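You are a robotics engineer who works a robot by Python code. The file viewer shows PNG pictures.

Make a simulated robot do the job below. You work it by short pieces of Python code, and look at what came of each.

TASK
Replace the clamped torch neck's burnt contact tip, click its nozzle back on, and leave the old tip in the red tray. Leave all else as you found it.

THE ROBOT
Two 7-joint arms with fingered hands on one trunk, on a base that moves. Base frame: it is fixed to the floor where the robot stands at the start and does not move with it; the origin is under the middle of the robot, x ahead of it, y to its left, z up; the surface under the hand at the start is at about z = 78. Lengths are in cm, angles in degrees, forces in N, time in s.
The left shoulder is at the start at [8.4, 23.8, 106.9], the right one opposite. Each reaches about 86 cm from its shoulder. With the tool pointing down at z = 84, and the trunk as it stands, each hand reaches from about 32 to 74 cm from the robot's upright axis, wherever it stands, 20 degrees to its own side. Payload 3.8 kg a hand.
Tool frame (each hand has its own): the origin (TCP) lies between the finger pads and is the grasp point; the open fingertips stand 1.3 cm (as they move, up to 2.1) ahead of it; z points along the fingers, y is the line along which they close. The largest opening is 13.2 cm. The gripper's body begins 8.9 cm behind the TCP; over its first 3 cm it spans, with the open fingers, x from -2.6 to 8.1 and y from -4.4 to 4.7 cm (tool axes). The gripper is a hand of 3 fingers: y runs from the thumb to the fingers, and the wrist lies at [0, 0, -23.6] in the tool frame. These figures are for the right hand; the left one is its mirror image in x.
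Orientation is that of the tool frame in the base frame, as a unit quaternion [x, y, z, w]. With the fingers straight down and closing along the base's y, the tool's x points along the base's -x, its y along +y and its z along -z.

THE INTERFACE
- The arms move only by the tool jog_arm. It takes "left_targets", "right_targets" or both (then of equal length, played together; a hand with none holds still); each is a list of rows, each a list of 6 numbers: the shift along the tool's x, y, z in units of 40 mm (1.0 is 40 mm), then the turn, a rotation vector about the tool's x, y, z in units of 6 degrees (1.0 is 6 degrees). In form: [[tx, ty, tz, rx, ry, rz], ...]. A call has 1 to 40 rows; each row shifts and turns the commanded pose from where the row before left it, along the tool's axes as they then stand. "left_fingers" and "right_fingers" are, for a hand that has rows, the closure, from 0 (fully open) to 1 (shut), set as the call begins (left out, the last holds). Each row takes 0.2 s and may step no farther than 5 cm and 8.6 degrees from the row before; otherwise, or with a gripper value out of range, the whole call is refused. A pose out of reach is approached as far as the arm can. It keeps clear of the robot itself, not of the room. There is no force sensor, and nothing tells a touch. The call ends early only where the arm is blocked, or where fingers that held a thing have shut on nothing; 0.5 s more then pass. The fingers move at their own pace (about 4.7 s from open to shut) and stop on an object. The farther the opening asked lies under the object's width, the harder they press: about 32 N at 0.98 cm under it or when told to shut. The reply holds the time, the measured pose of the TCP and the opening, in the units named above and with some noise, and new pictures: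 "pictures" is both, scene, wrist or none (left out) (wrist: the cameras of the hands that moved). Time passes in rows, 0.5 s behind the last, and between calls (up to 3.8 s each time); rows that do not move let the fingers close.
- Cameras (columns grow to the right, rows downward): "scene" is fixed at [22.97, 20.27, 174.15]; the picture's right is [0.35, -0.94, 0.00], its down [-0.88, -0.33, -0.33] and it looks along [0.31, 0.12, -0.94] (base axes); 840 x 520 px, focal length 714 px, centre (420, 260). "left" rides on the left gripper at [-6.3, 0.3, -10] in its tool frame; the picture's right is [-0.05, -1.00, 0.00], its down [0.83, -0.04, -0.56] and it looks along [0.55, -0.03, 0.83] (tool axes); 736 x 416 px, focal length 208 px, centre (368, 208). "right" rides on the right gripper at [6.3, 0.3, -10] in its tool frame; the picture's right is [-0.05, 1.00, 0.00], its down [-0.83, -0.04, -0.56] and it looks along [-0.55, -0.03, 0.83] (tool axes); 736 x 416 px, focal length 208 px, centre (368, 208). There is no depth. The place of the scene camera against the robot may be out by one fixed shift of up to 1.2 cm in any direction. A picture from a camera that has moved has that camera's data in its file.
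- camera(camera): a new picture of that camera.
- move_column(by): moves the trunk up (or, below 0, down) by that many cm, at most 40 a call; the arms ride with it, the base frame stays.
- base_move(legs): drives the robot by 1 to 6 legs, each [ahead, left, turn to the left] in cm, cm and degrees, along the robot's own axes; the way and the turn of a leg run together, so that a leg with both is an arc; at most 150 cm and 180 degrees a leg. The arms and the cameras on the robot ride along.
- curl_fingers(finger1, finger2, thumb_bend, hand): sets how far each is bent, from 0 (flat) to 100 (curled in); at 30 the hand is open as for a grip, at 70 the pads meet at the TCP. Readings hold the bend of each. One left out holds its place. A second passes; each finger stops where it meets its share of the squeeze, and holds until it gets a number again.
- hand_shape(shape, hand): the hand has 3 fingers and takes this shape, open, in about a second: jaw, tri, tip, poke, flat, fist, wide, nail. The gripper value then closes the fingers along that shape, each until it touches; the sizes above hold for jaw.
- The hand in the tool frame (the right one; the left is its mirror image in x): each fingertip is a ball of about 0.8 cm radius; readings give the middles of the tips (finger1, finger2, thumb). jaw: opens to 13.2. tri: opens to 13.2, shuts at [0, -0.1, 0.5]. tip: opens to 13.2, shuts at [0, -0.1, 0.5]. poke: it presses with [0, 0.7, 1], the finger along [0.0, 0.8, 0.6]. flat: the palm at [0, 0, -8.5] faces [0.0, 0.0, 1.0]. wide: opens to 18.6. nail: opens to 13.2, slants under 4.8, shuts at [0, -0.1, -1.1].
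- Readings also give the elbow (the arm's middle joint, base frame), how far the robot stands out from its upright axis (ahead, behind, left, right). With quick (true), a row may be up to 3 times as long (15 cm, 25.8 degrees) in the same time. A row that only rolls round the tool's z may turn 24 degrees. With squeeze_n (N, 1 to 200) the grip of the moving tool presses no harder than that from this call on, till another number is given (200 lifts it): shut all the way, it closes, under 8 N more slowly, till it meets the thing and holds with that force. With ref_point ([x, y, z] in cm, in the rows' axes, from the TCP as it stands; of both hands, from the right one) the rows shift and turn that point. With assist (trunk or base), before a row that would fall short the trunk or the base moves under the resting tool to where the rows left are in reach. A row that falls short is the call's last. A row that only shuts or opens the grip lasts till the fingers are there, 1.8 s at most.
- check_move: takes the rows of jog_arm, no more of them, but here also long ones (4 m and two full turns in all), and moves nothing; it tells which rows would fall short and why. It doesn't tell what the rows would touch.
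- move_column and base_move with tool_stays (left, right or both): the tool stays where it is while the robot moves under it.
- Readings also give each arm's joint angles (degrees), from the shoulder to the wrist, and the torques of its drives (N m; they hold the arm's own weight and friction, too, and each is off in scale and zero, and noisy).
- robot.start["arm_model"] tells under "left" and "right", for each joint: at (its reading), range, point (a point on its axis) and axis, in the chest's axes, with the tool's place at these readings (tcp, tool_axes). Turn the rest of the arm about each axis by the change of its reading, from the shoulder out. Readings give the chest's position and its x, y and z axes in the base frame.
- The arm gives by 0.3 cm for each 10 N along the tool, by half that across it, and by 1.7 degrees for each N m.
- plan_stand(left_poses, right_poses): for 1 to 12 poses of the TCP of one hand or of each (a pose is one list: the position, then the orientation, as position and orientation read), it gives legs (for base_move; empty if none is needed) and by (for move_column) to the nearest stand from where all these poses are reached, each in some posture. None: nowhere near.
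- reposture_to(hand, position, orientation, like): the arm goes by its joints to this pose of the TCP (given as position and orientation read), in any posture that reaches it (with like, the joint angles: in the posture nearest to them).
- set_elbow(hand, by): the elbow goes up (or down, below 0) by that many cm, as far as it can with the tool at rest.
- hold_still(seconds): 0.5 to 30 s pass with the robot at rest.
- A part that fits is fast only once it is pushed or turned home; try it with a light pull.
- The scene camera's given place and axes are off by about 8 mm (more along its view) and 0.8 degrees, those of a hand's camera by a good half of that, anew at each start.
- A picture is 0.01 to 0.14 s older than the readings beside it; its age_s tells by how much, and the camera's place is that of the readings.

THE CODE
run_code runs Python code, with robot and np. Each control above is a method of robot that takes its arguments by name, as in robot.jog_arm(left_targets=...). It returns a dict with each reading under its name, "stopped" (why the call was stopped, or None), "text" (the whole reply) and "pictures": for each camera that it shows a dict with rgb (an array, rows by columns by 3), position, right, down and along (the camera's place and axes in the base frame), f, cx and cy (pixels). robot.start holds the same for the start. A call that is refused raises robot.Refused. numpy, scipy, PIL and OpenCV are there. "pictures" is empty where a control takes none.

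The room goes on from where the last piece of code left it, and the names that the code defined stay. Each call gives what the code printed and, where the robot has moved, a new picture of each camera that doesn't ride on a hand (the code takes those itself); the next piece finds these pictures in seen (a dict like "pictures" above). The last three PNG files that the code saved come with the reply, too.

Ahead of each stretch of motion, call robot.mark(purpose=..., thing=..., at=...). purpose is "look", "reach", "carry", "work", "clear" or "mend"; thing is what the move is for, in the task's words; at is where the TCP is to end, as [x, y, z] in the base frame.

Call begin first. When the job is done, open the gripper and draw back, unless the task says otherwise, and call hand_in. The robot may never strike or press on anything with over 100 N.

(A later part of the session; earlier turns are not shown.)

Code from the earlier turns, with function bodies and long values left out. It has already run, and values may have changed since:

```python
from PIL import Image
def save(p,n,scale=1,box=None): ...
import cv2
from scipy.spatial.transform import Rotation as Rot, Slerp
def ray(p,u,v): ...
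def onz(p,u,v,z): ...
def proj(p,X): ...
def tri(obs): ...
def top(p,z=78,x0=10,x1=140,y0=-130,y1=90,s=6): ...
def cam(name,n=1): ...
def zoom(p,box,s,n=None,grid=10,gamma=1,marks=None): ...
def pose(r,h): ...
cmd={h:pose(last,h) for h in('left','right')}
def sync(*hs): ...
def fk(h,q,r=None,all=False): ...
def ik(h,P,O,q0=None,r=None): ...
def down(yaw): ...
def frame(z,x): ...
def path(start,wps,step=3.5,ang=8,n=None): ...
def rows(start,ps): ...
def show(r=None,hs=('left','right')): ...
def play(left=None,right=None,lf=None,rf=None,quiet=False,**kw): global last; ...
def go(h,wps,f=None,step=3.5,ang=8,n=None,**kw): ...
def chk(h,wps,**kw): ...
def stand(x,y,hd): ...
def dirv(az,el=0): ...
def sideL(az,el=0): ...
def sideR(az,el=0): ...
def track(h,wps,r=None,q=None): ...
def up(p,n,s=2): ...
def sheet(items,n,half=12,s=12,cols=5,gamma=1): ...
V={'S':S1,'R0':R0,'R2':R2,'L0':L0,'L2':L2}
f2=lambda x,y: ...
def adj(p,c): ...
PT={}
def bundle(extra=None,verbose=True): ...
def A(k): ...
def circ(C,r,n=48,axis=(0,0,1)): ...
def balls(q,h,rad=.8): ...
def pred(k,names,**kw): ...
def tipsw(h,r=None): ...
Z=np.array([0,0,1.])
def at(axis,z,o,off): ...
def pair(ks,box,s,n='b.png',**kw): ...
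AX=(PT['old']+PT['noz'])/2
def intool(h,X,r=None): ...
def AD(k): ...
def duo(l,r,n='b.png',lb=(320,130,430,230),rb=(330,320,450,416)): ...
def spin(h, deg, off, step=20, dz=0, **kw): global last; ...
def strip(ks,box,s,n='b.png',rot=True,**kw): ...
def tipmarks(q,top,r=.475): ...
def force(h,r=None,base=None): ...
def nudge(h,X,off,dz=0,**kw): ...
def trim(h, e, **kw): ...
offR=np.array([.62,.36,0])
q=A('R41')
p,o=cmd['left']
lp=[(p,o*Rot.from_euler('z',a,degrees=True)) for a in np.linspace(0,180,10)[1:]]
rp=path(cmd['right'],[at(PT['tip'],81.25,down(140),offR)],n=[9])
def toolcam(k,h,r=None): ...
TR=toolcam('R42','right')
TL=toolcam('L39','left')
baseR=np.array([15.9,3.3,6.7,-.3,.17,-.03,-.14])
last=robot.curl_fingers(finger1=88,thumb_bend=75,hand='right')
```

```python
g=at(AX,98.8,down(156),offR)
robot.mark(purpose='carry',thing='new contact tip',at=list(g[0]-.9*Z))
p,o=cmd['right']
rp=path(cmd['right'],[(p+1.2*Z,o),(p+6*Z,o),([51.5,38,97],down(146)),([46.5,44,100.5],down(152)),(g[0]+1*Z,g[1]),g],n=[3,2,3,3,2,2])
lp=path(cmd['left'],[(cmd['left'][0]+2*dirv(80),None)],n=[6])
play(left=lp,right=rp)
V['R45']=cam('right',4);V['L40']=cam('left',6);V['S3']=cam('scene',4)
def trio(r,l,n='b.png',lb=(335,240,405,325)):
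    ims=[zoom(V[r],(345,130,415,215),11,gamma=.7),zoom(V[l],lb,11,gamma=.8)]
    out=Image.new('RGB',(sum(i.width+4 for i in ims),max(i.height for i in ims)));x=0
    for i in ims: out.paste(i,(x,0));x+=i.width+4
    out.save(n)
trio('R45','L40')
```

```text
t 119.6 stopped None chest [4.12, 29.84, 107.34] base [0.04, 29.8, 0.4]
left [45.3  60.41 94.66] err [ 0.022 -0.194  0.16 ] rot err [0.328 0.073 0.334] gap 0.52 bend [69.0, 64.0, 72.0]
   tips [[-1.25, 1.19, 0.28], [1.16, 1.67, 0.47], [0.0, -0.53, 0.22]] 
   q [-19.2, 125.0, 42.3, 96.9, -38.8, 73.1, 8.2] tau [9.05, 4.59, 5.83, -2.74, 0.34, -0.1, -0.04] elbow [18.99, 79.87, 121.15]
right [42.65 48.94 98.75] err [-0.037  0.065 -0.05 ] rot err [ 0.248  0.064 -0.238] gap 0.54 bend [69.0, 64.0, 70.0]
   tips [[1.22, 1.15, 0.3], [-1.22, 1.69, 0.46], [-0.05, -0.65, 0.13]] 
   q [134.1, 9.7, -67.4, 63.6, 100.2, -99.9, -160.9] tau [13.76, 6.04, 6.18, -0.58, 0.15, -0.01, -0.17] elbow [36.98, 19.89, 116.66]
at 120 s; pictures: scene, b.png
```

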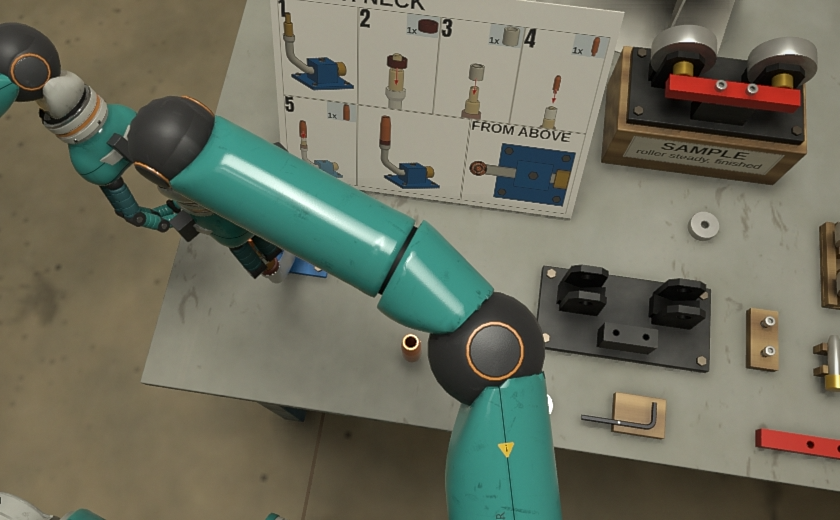

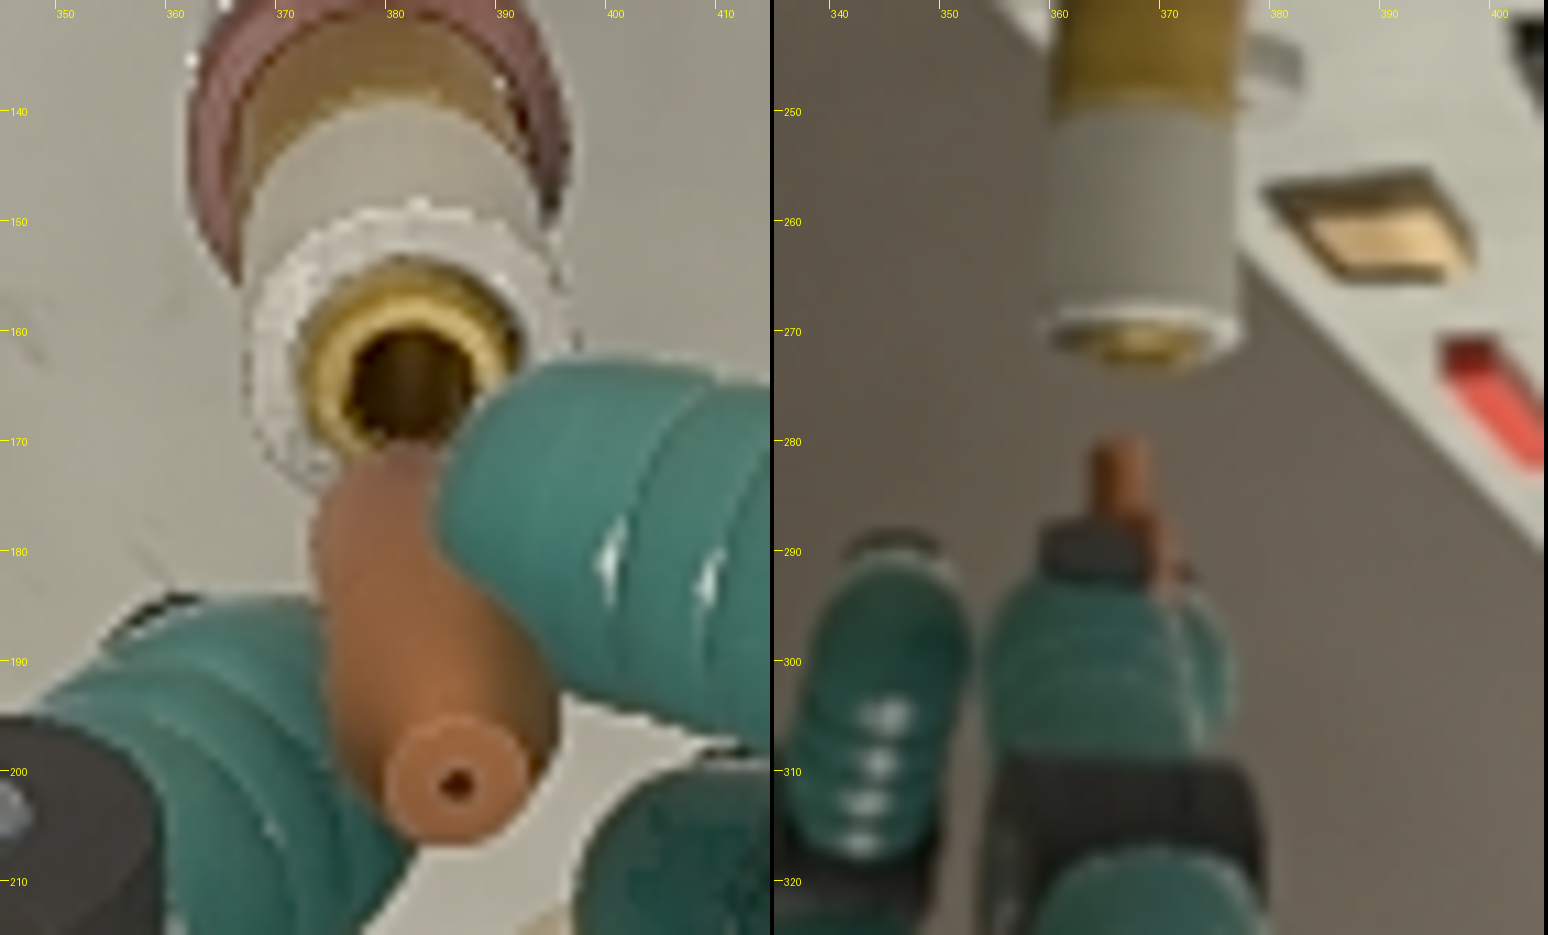

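```python
zs=cmd['right'][0][2]-95.95
sock=onz(TR,382.3,164.3,zs);base_=onz(TR,381.8,178.7,1.4);top_=onz(TR,386.5,201.3,-1.2);print(sock,base_,top_)
stub=base_+(base_-top_)*.7/2.6
o=cmd['right'][1];rl=o.inv().apply(A('L40')['right']);print(stub,rl)
dy=sock[1]-stub[1];dx=(.21-rl[1]*dy)/rl[0];print(dx,dy)
go('right',[(cmd['right'][0]+o.apply([dx,dy,.55]),None)],n=[2])
V['R46']=cam('right',4);V['L41']=cam('left',6);trio('R46','L41')
```

```text
[0.802 0.428 2.85 ] [0.533 0.31  1.4  ] [ 0.645  0.382 -1.2  ]
[0.503 0.29  2.1  ] [ 0.955 -0.297  0.023]
0.2629591544652796 0.1380609020846415
t 120.3 stopped None chest [4.13, 29.82, 107.34] base [0.04, 29.8, 0.4]
right [42.95 48.79 98.34] err [0.079 0.148 0.09 ] rot err [ 0.248  0.064 -0.238] gap 0.54 bend [69.0, 64.0, 70.0]
   tips [[1.22, 1.15, 0.3], [-1.22, 1.69, 0.46], [-0.05, -0.65, 0.13]] 
   q [133.5, 10.0, -67.6, 64.0, 99.8, -99.6, -161.1] tau [14.29, 6.01, 6.18, -0.75, 0.14, 0.01, -0.15] elbow [37.21, 19.77, 116.31]
at 120 s; pictures: scene, b.png
```

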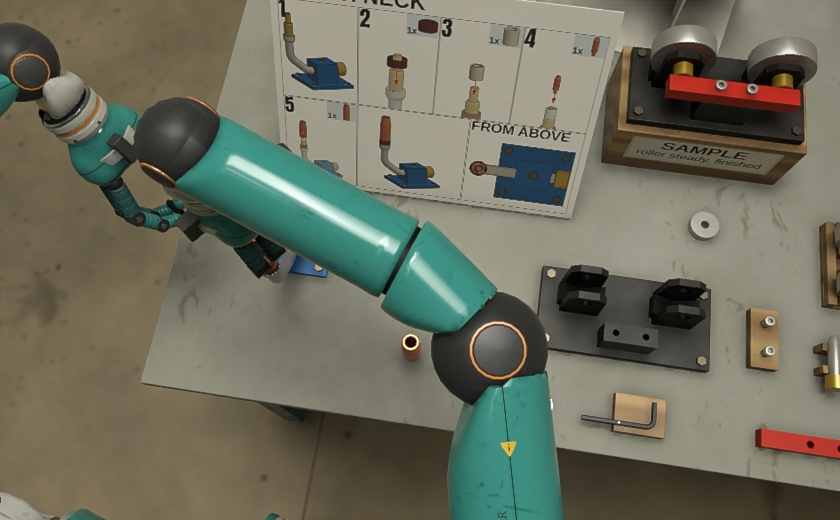

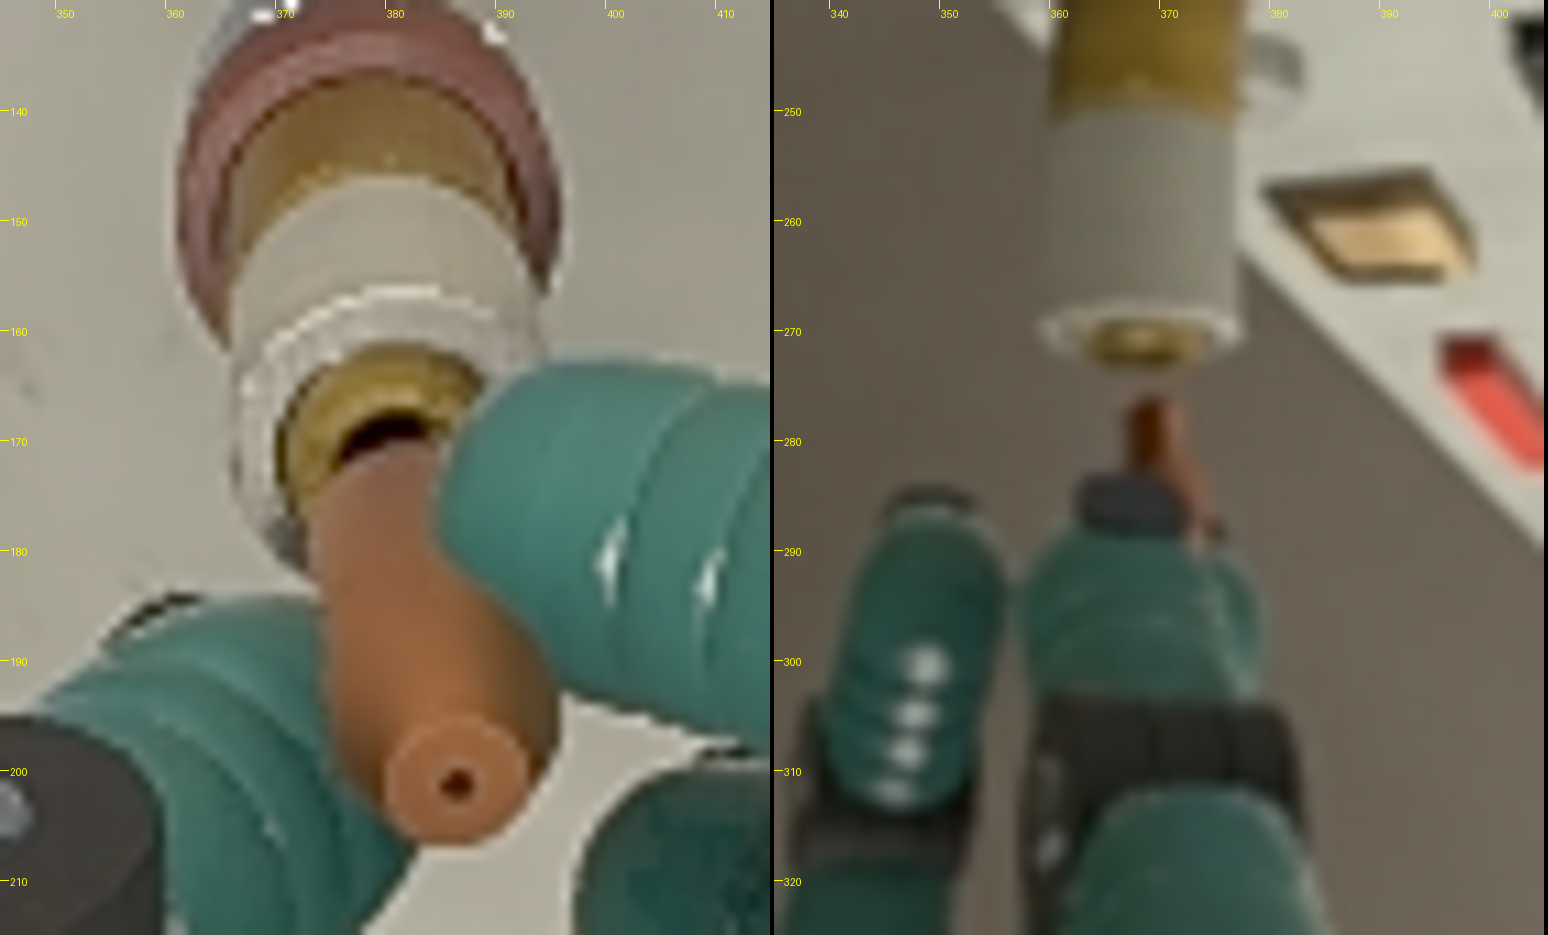

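```python
last=robot.hold_still(seconds=.5);show(last,['right'])
baseR=np.array([14.1,6.0,6.2,-.7,.15,0,-.15])
V['R47']=cam('right',4);V['L42']=cam('left',6);trio('R47','L42')
```

```text
t 120.8 stopped None chest [4.13, 29.83, 107.34] base [0.04, 29.8, 0.4]
right [42.96 48.8  98.35] err [0.089 0.158 0.1  ] rot err [ 0.36   0.041 -0.35 ] gap 0.54 bend [69.0, 64.0, 70.0]
   tips [[1.22, 1.15, 0.3], [-1.22, 1.69, 0.46], [-0.05, -0.65, 0.13]] 
   q [133.5, 10.0, -67.6, 64.0, 99.8, -99.6, -161.1] tau [14.42, 5.57, 6.44, -0.85, 0.23, -0.09, -0.17] elbow [37.21, 19.77, 116.31]
at 121 s; pictures: scene, b.png
```

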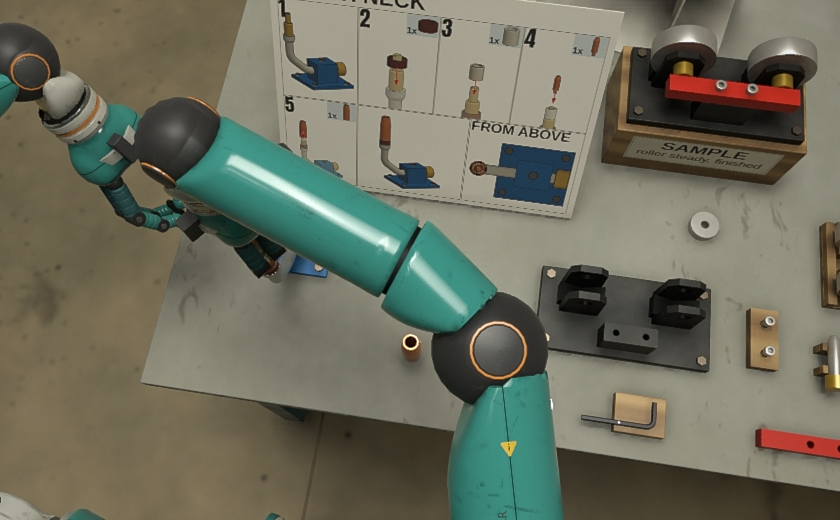

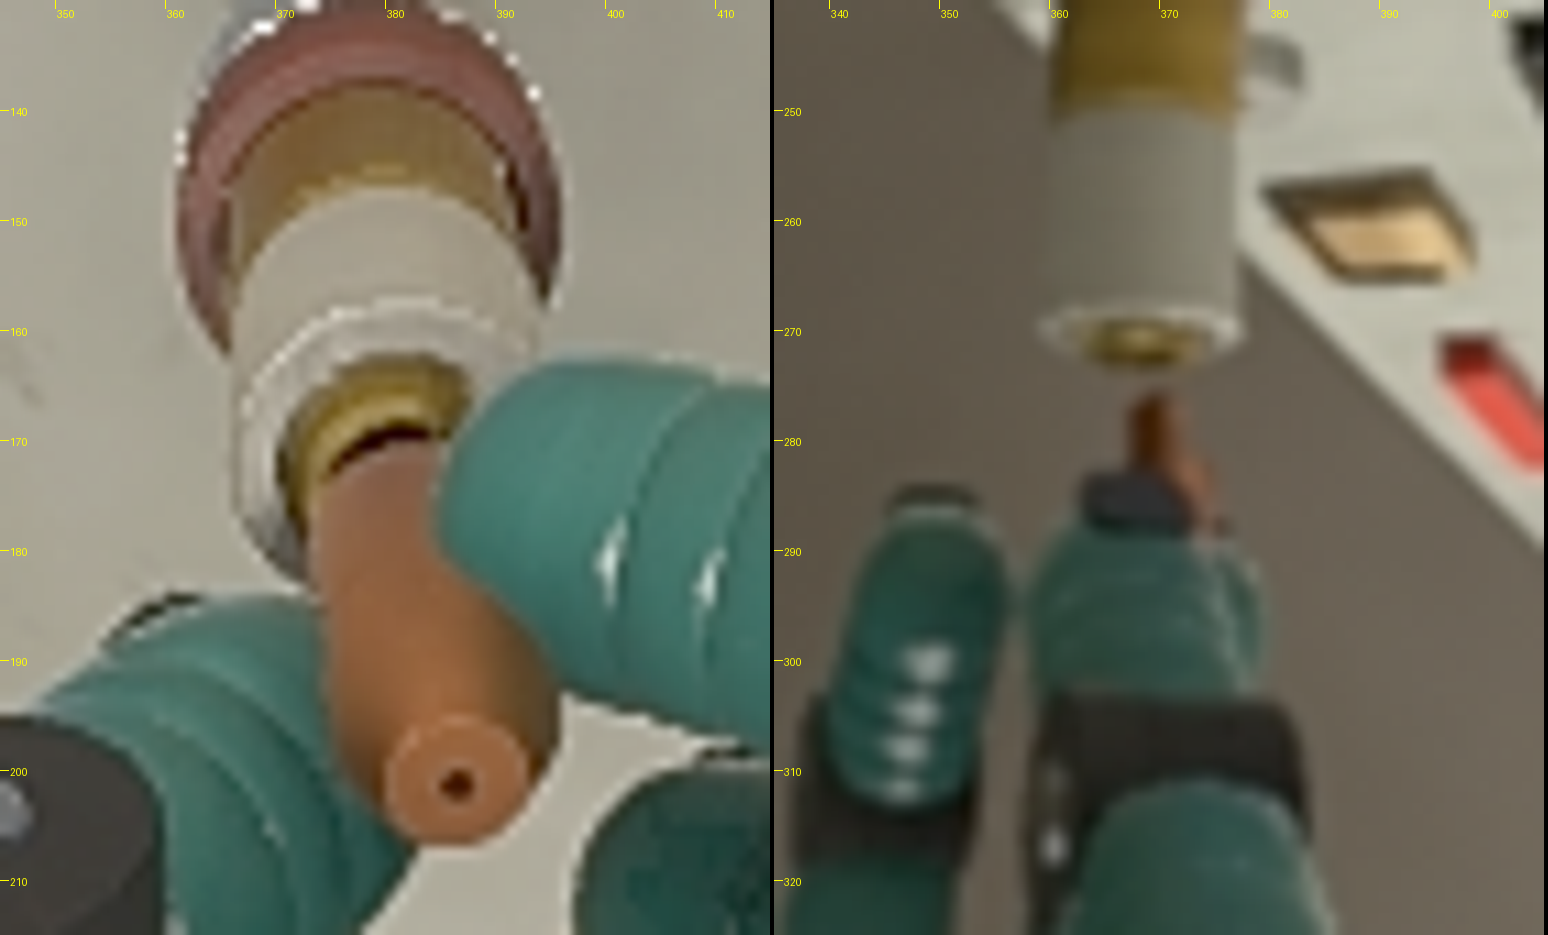

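```python
o=cmd['right'][1]
go('right',[(cmd['right'][0]+o.apply([-.13,-.01,.42]),None)],n=[3]);print(force('right',base=baseR))
V['R48']=cam('right',4);V['L43']=cam('left',6);trio('R48','L43')
```

```text
t 121.6 stopped None chest [4.12, 29.84, 107.34] base [0.04, 29.8, 0.4]
right [42.75 48.73 97.72] err [-0.006  0.026 -0.11 ] rot err [ 0.36   0.041 -0.238] gap 0.54 bend [69.0, 64.0, 70.0]
   tips [[1.22, 1.15, 0.3], [-1.22, 1.69, 0.46], [-0.05, -0.65, 0.13]] 
   q [133.0, 9.9, -67.8, 64.5, 99.5, -99.3, -160.7] tau [14.35, 5.92, 5.96, -1.08, 0.11, -0.15, -0.13] elbow [37.46, 19.67, 115.95]
(array([ 0.1, -0.6,  0.1]), array([ 0.4,  0.5, -0.1]))
at 122 s; pictures: scene, b.png
```

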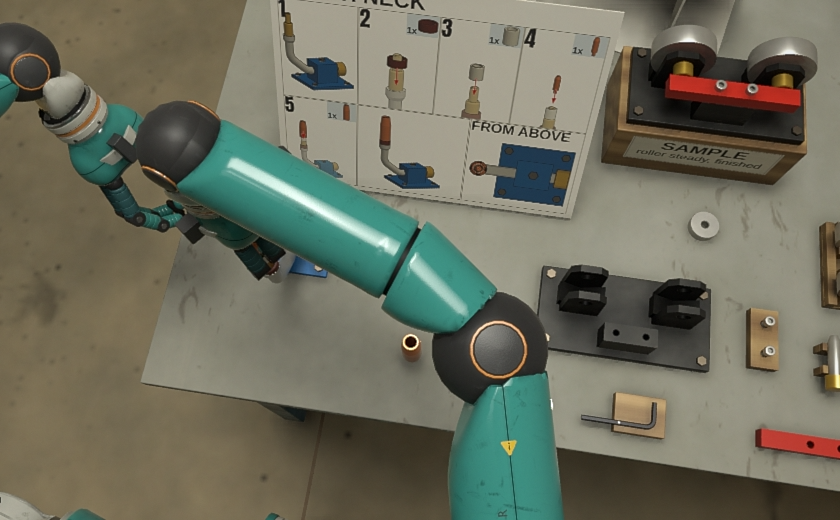

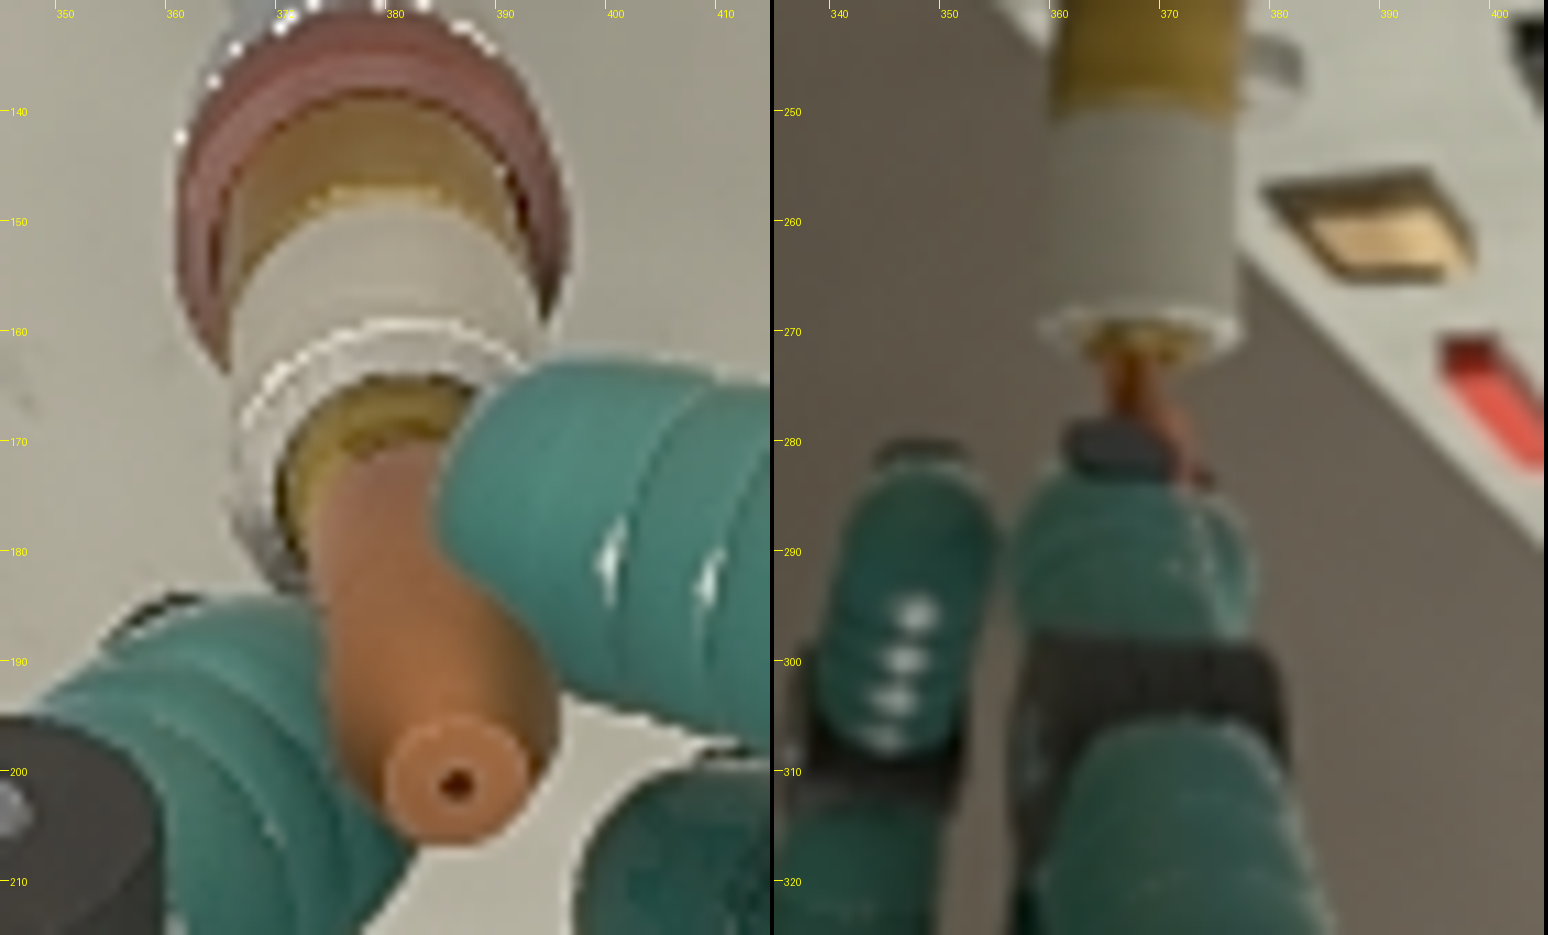

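```python
robot.mark(purpose='work',thing='new contact tip',at=list(cmd['right'][0]-.3*Z))
go('right',[(cmd['right'][0]+o.apply([.03,0,.3]),None)],n=[2]);print(force('right',base=baseR))
V['R49']=cam('right',4);V['L44']=cam('left',6);trio('R49','L44')
```

```text
t 122.2 stopped None chest [4.1, 29.9, 107.46] base [0.04, 29.8, 0.4]
right [42.76 48.83 97.67] err [-0.024  0.138  0.14 ] rot err [ 0.472  0.017 -0.238] gap 0.54 bend [69.0, 64.0, 70.0]
   tips [[1.22, 1.15, 0.3], [-1.22, 1.69, 0.46], [0.02, -0.5, 0.18]] 
   q [132.8, 9.9, -67.8, 64.7, 99.4, -99.1, -160.7] tau [12.16, 6.11, 4.57, -1.07, -0.45, -0.38, -0.12] elbow [37.61, 19.58, 116.09]
(array([ 2.3, -1.7, -4.4]), array([2.8, 0.7, 4.4]))
at 122 s; pictures: scene, b.png
```

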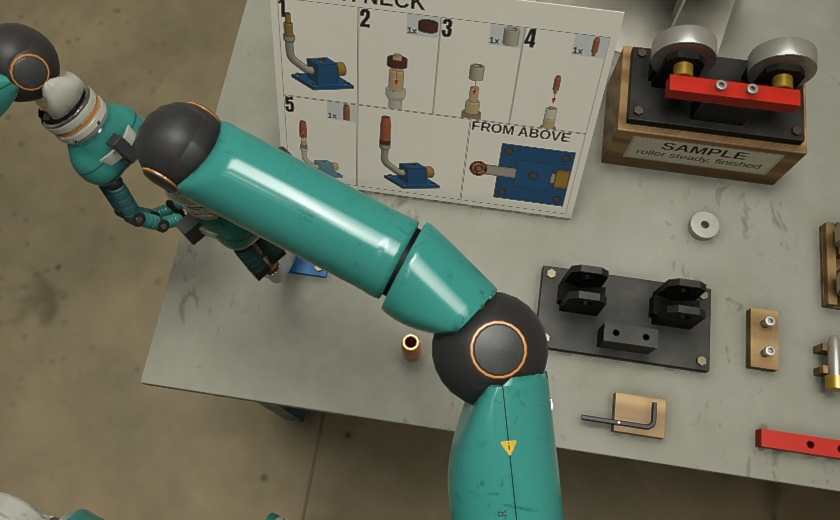

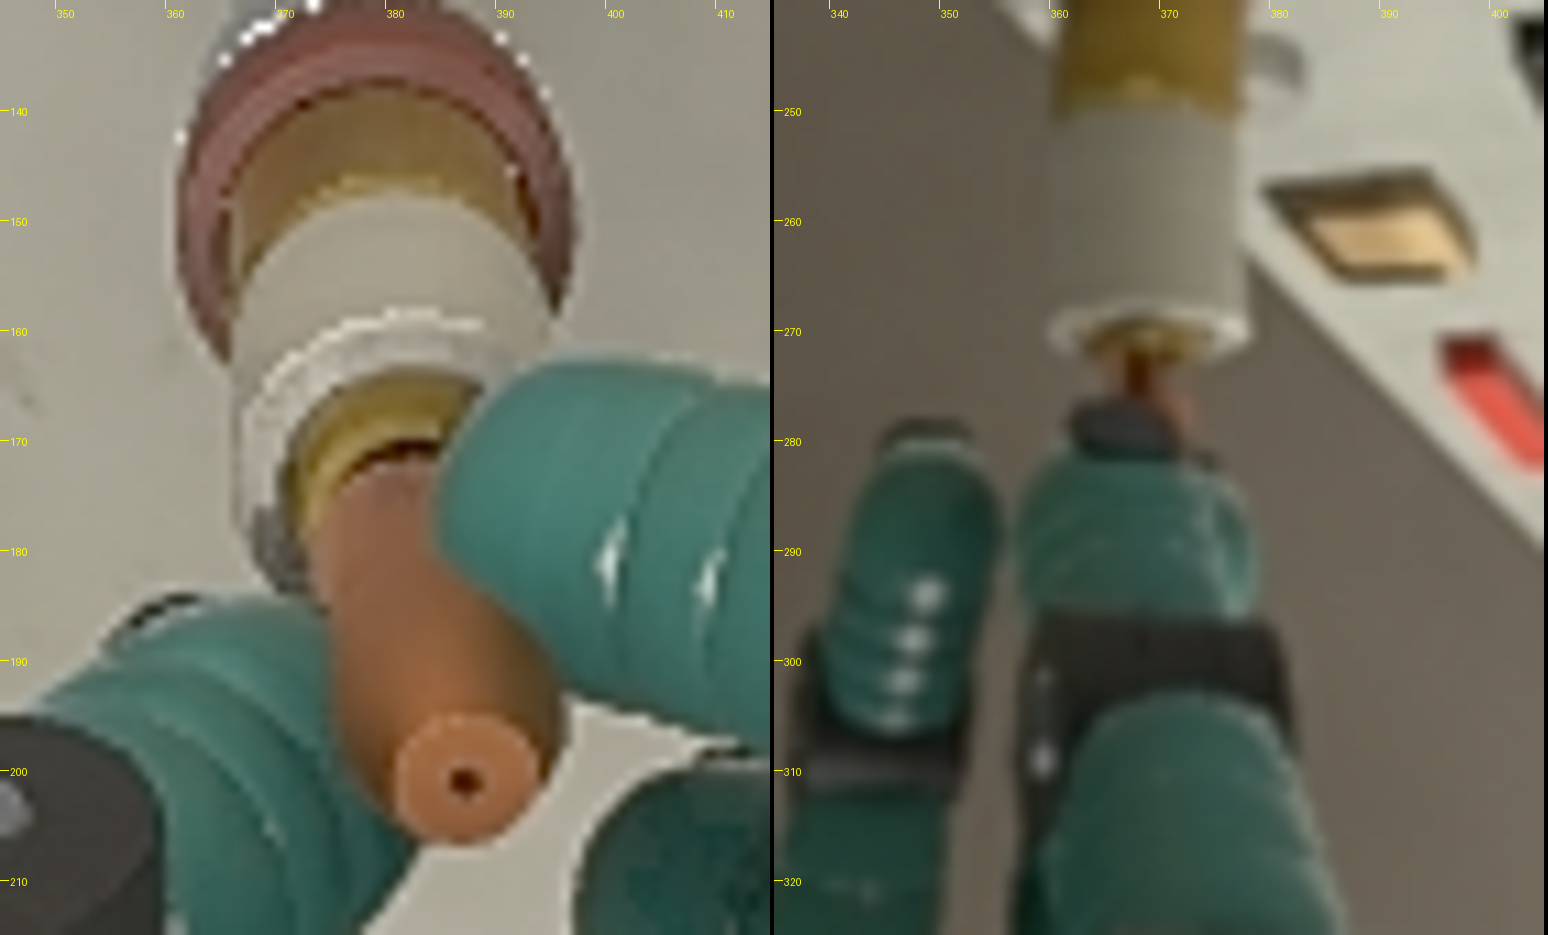

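```python
offR=np.array([.59,.37,0])
p,o=cmd['right'];C=p+o.apply([-.15,-.05,0])+o.apply(offR);print(C,AX)
go('right',[(p+o.apply([-.15,-.05,0]),o)]+[at(C,p[2],down(y),offR) for y in np.linspace(156,108,7)[1:]],n=[1]*7);print(force('right',base=baseR))
V['R50']=cam('right',4);V['L45']=cam('left',6);trio('R50','L45')
```

```text
[43.056 48.22  97.53 ] [43.107 48.294 98.661]
t 124.0 stopped None chest [4.13, 29.9, 107.42] base [0.04, 29.8, 0.4]
right [43.24 48.92 97.48] err [ 0.015  0.024 -0.05 ] rot err [ 0.346 -0.109 -0.181] gap 0.54 bend [69.0, 64.0, 70.0]
   tips [[1.22, 1.15, 0.3], [-1.22, 1.69, 0.46], [0.02, -0.61, 0.21]] 
   q [134.7, 10.0, -70.8, 63.2, 101.9, -97.2, -114.1] tau [12.68, 6.12, 5.04, -1.09, -0.08, -0.34, -0.17] elbow [36.93, 19.9, 116.63]
(array([ 0.8, -1.5, -2.9]), array([ 1.7, -0.3,  2.9]))
at 124 s; pictures: scene, b.png
```

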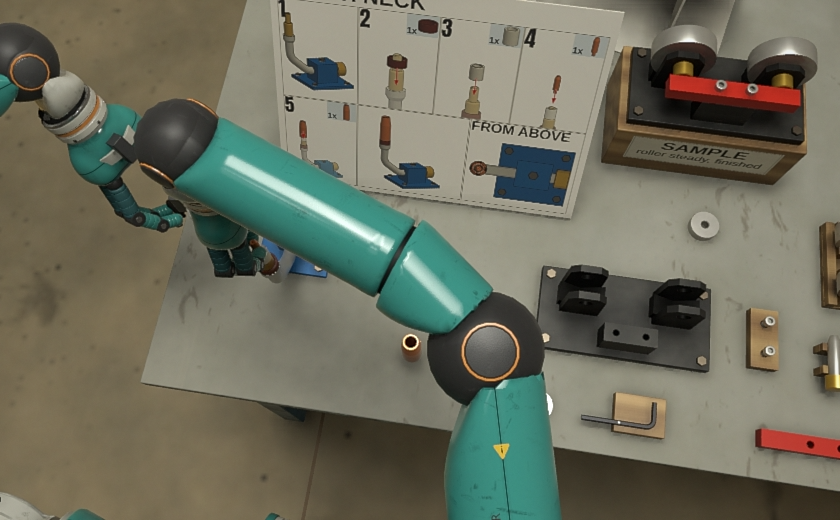

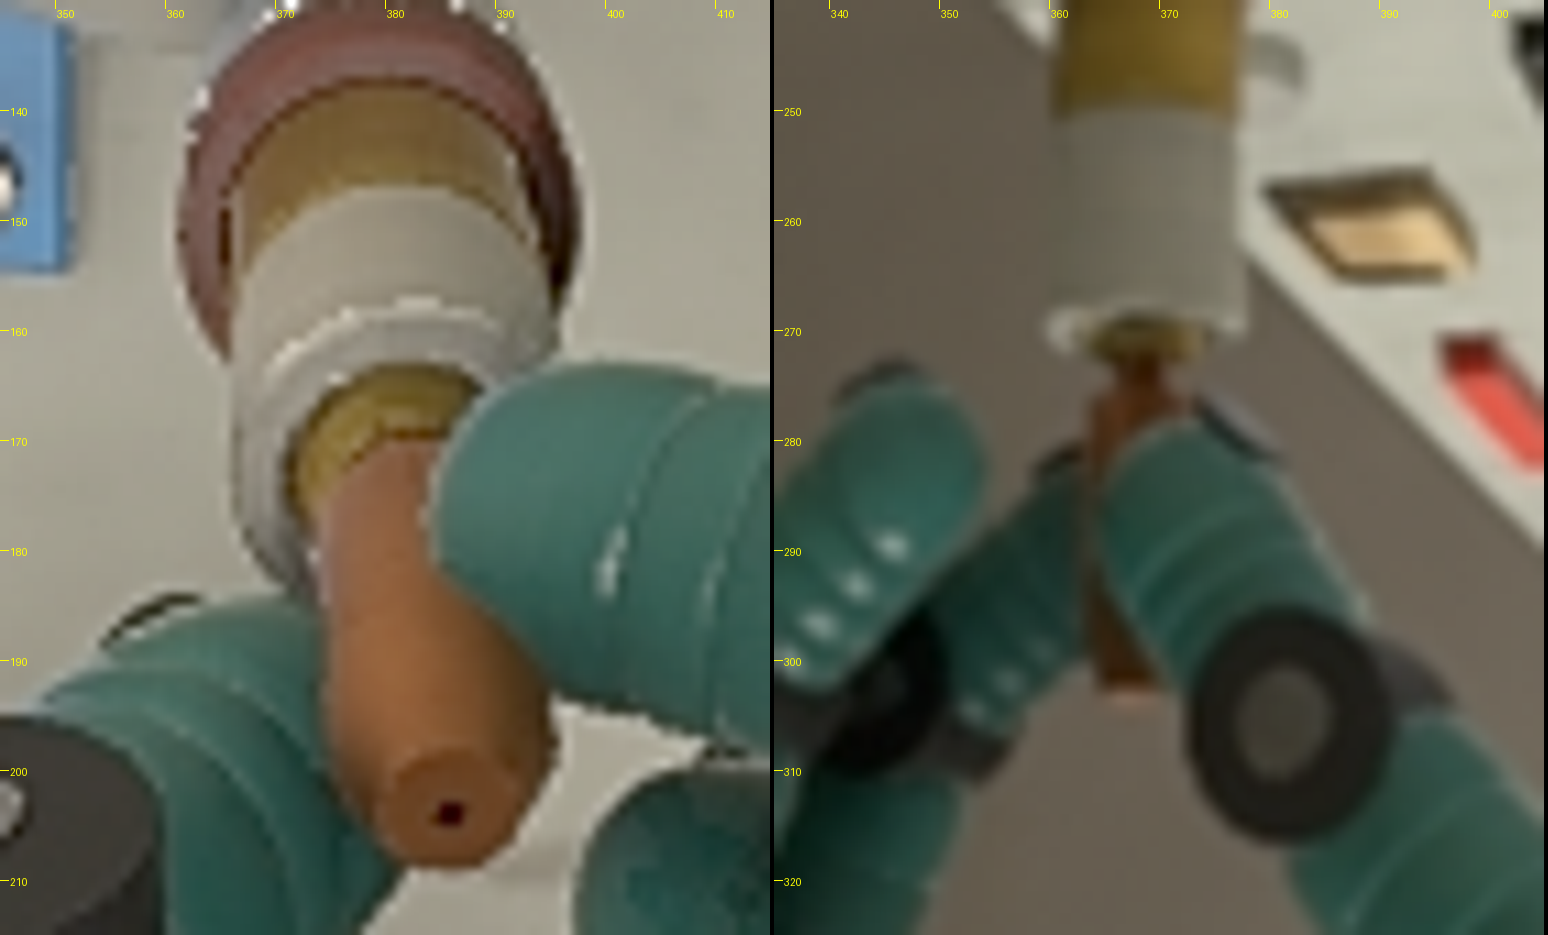

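```python
spin('right',-276,offR,step=16,dz=-.06);print(force('right',base=baseR))
V['R51']=cam('right',4);V['L46']=cam('left',6);trio('R51','L46','a.png')
if not last['stopped']:
    go('right',[(cmd['right'][0]+.3*Z,None)],n=[2]);print(force('right',base=baseR))
V['R52']=cam('right',4);V['L47']=cam('left',6);trio('R52','L47')
```

```text
t 128.0 stopped None chest [4.17, 29.96, 107.41] base [0.04, 29.8, 0.4]
right [42.42 48.53 97.43] err [ 0.018  0.07  -0.04 ] rot err [ 0.126 -0.102 -0.18 ] gap 0.54 bend [69.0, 64.0, 71.0]
   tips [[1.22, 1.15, 0.3], [-1.22, 1.69, 0.46], [-0.02, -0.48, 0.19]] 
   q [149.9, 13.2, -95.7, 66.7, 127.4, -81.0, 156.6] tau [13.3, 7.11, 4.8, -3.29, 0.18, -0.46, -0.17] elbow [34.26, 20.01, 123.98]
(array([-0.1, -2. ,  0.5]), array([-0.5,  1.9, -0.5]))
t 128.6 stopped None chest [4.18, 29.98, 107.41] base [0.04, 29.8, 0.4]
right [42.42 48.53 97.48] err [ 0.018  0.07  -0.29 ] rot err [0.    0.    0.048] gap 0.53 bend [69.0, 64.0, 71.0]
   tips [[1.22, 1.15, 0.3], [-1.22, 1.69, 0.46], [-0.02, -0.48, 0.19]] 
   q [149.9, 13.3, -95.7, 66.6, 127.4, -81.2, 156.3] tau [14.62, 8.36, 5.95, -4.49, 0.08, -0.45, -0.13] elbow [34.26, 20.01, 123.98]
(array([ 0.3, -2. ,  4.7]), array([-0.1,  2. , -4.7]))
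at 129 s; pictures: scene, a.png, b.png
```

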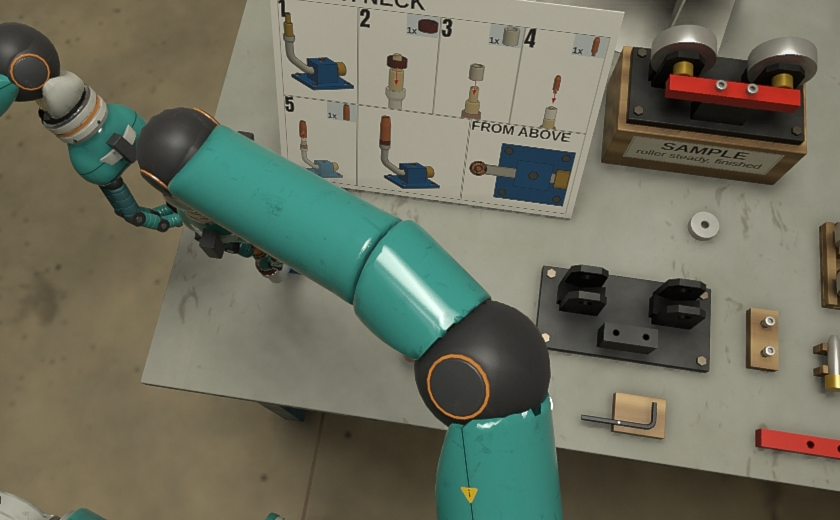

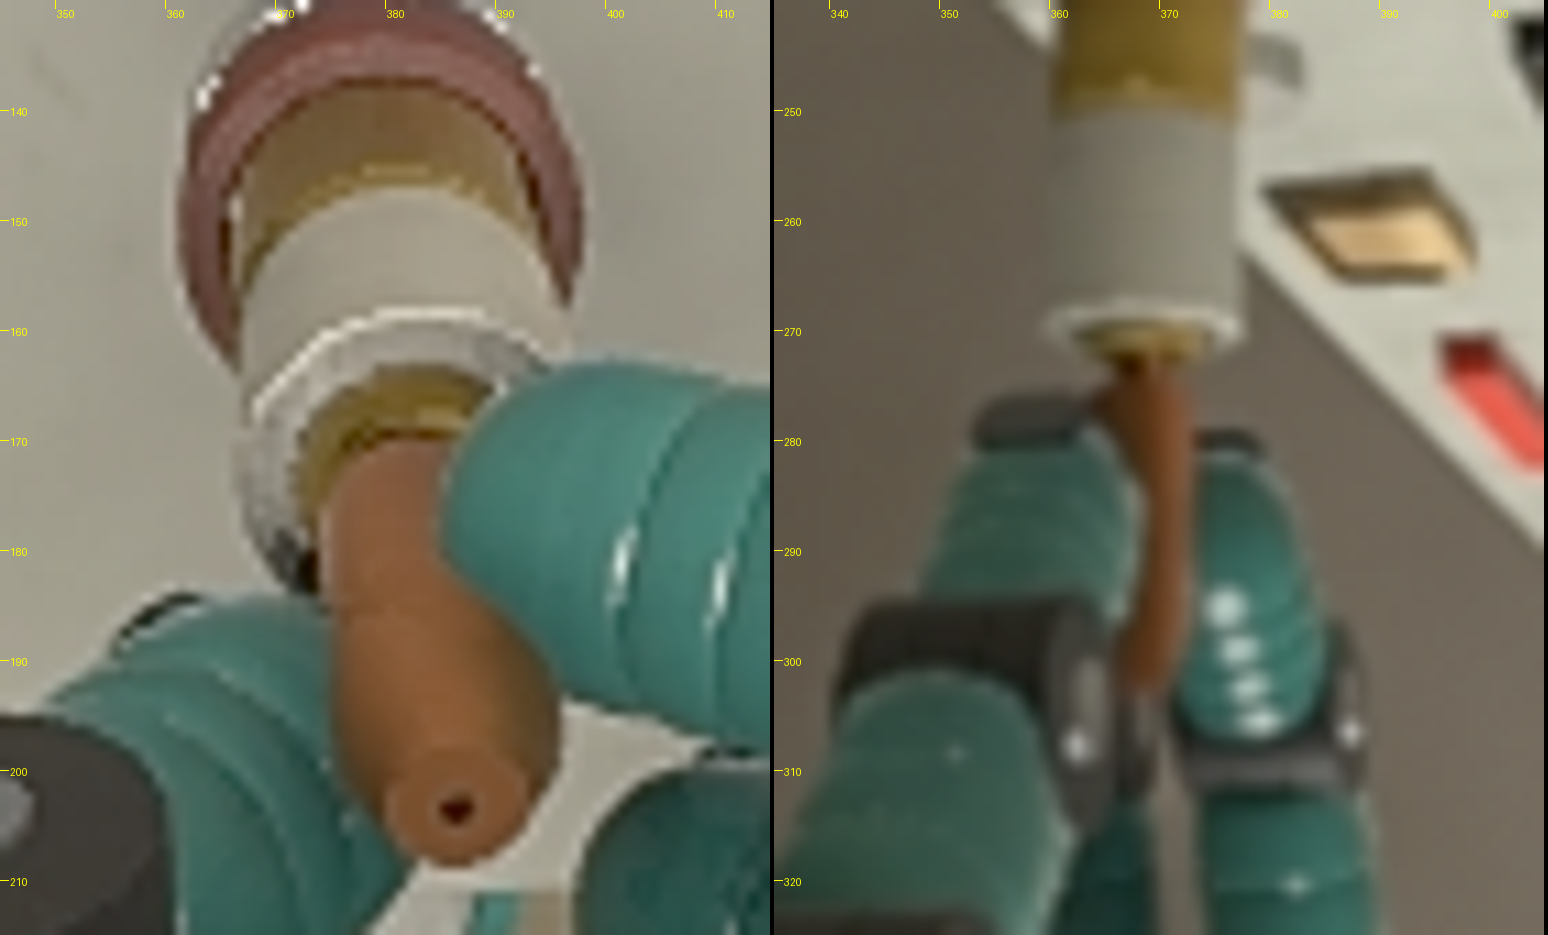

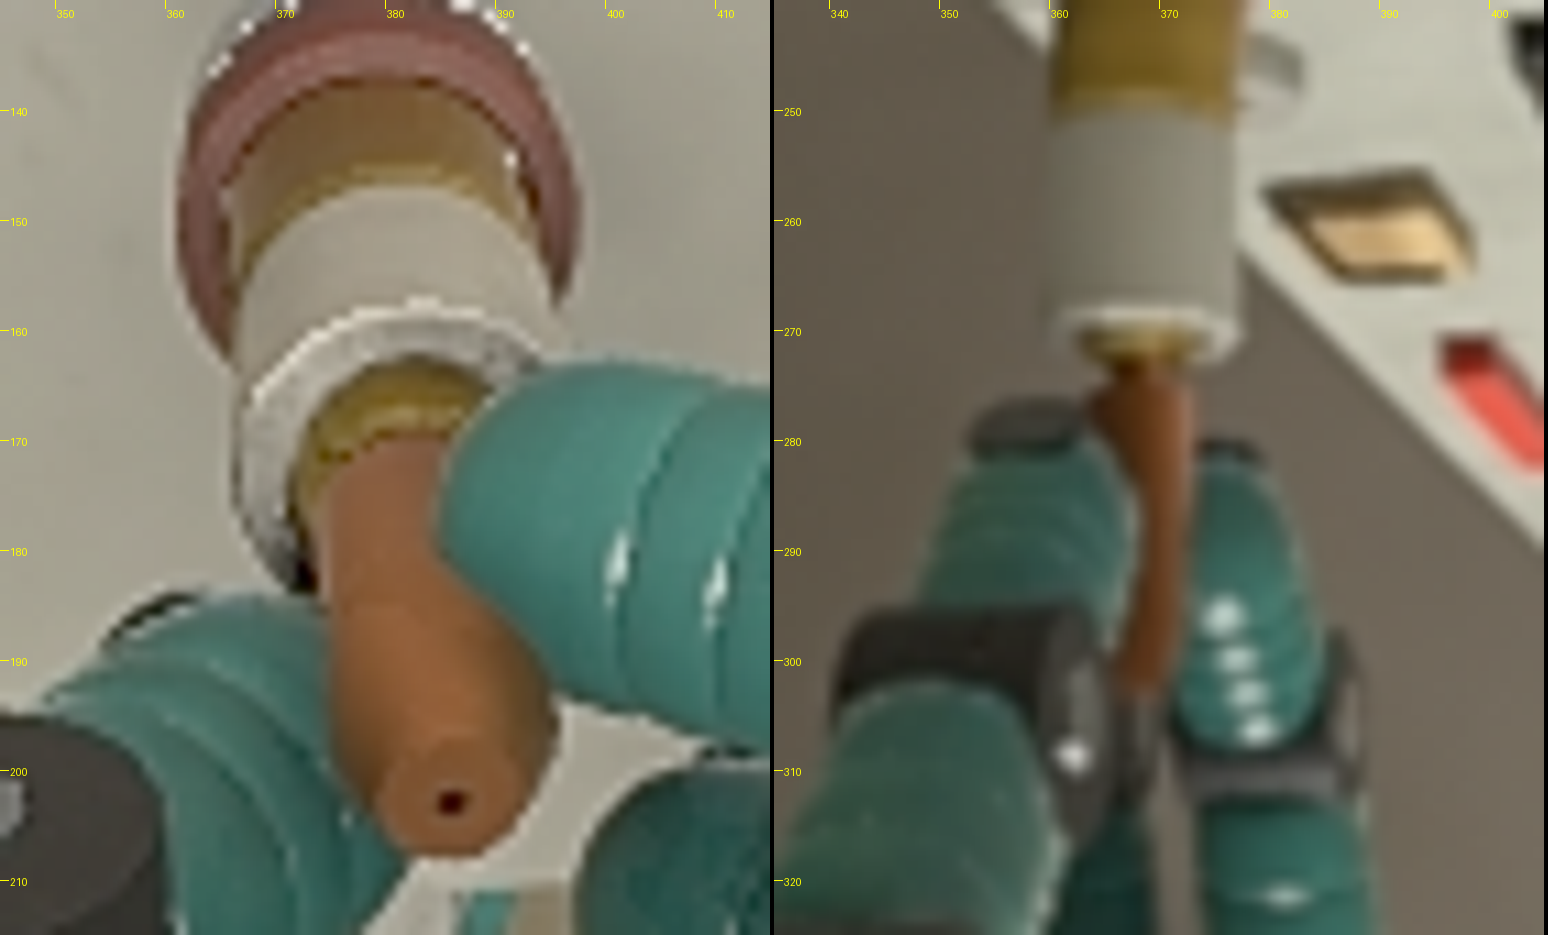

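```python
print('seated top in left cam',proj(A('L47'),PT['old']),'socket',proj(A('L47'),PT['old']-2.6*Z))
def hole_px(p,c=(386,201),h=7):
    a=np.asarray(p['rgb'],float)[c[1]-h:c[1]+h+1,c[0]-h:c[0]+h+1,0]
    d=cv2.GaussianBlur(a,(0,0),2.0)-cv2.GaussianBlur(a,(0,0),.7);d[[0,-1]]=0;d[:,[0,-1]]=0
    j,i=np.unravel_index(d.argmax(),d.shape);w=np.clip(d[j-1:j+2,i-1:i+2],0,None)
    return np.array([c[0]-h+i+.5+(w.sum(0)@[-1,0,1])/w.sum(),c[1]-h+j+.5+(w.sum(1)@[-1,0,1])/w.sum()])
print(hole_px(V['R42']),hole_px(V['R51']))
robot.mark(purpose='work',thing='new contact tip',at=[42.65,48.8,97.45])
last=robot.curl_fingers(finger1=62,thumb_bend=66,hand='right')
spin('right',324,offR,step=16,dz=-.27);print(force('right',base=baseR))
V['R53']=cam('right',4);V['L48']=cam('left',6);trio('R53','L48')
uv=hole_px(V['R53']);print(uv,onz(TR,*uv,cmd['right'][0][2]+.1-98.97))
```

```text
seated top in left cam [366.725 300.629] socket [367.38  273.793]
[386.393 200.62 ] [386.575 203.618]
t 134.2 stopped None chest [4.16, 29.95, 107.45] base [0.04, 29.8, 0.4]
right [42.77 48.81 97.42] err [ 0.103  0.012 -0.08 ] rot err [0.024 0.112 0.211] gap 2.41 bend [62.0, 64.0, 65.0]
   tips [[1.19, 2.11, 0.53], [-1.22, 1.69, 0.46], [0.02, -1.62, 0.52]] 
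   q [132.6, 9.6, -67.4, 64.6, 98.9, -99.7, -160.9] tau [13.97, 5.32, 6.21, -0.84, 0.17, -0.1, -0.13] elbow [37.54, 19.98, 116.04]
(array([-0.2, -0.3, -0.5]), array([-0. ,  0.4,  0.5]))
[385.162 204.752] [ 0.569  0.307 -1.37 ]
at 134 s; pictures: scene, b.png
```

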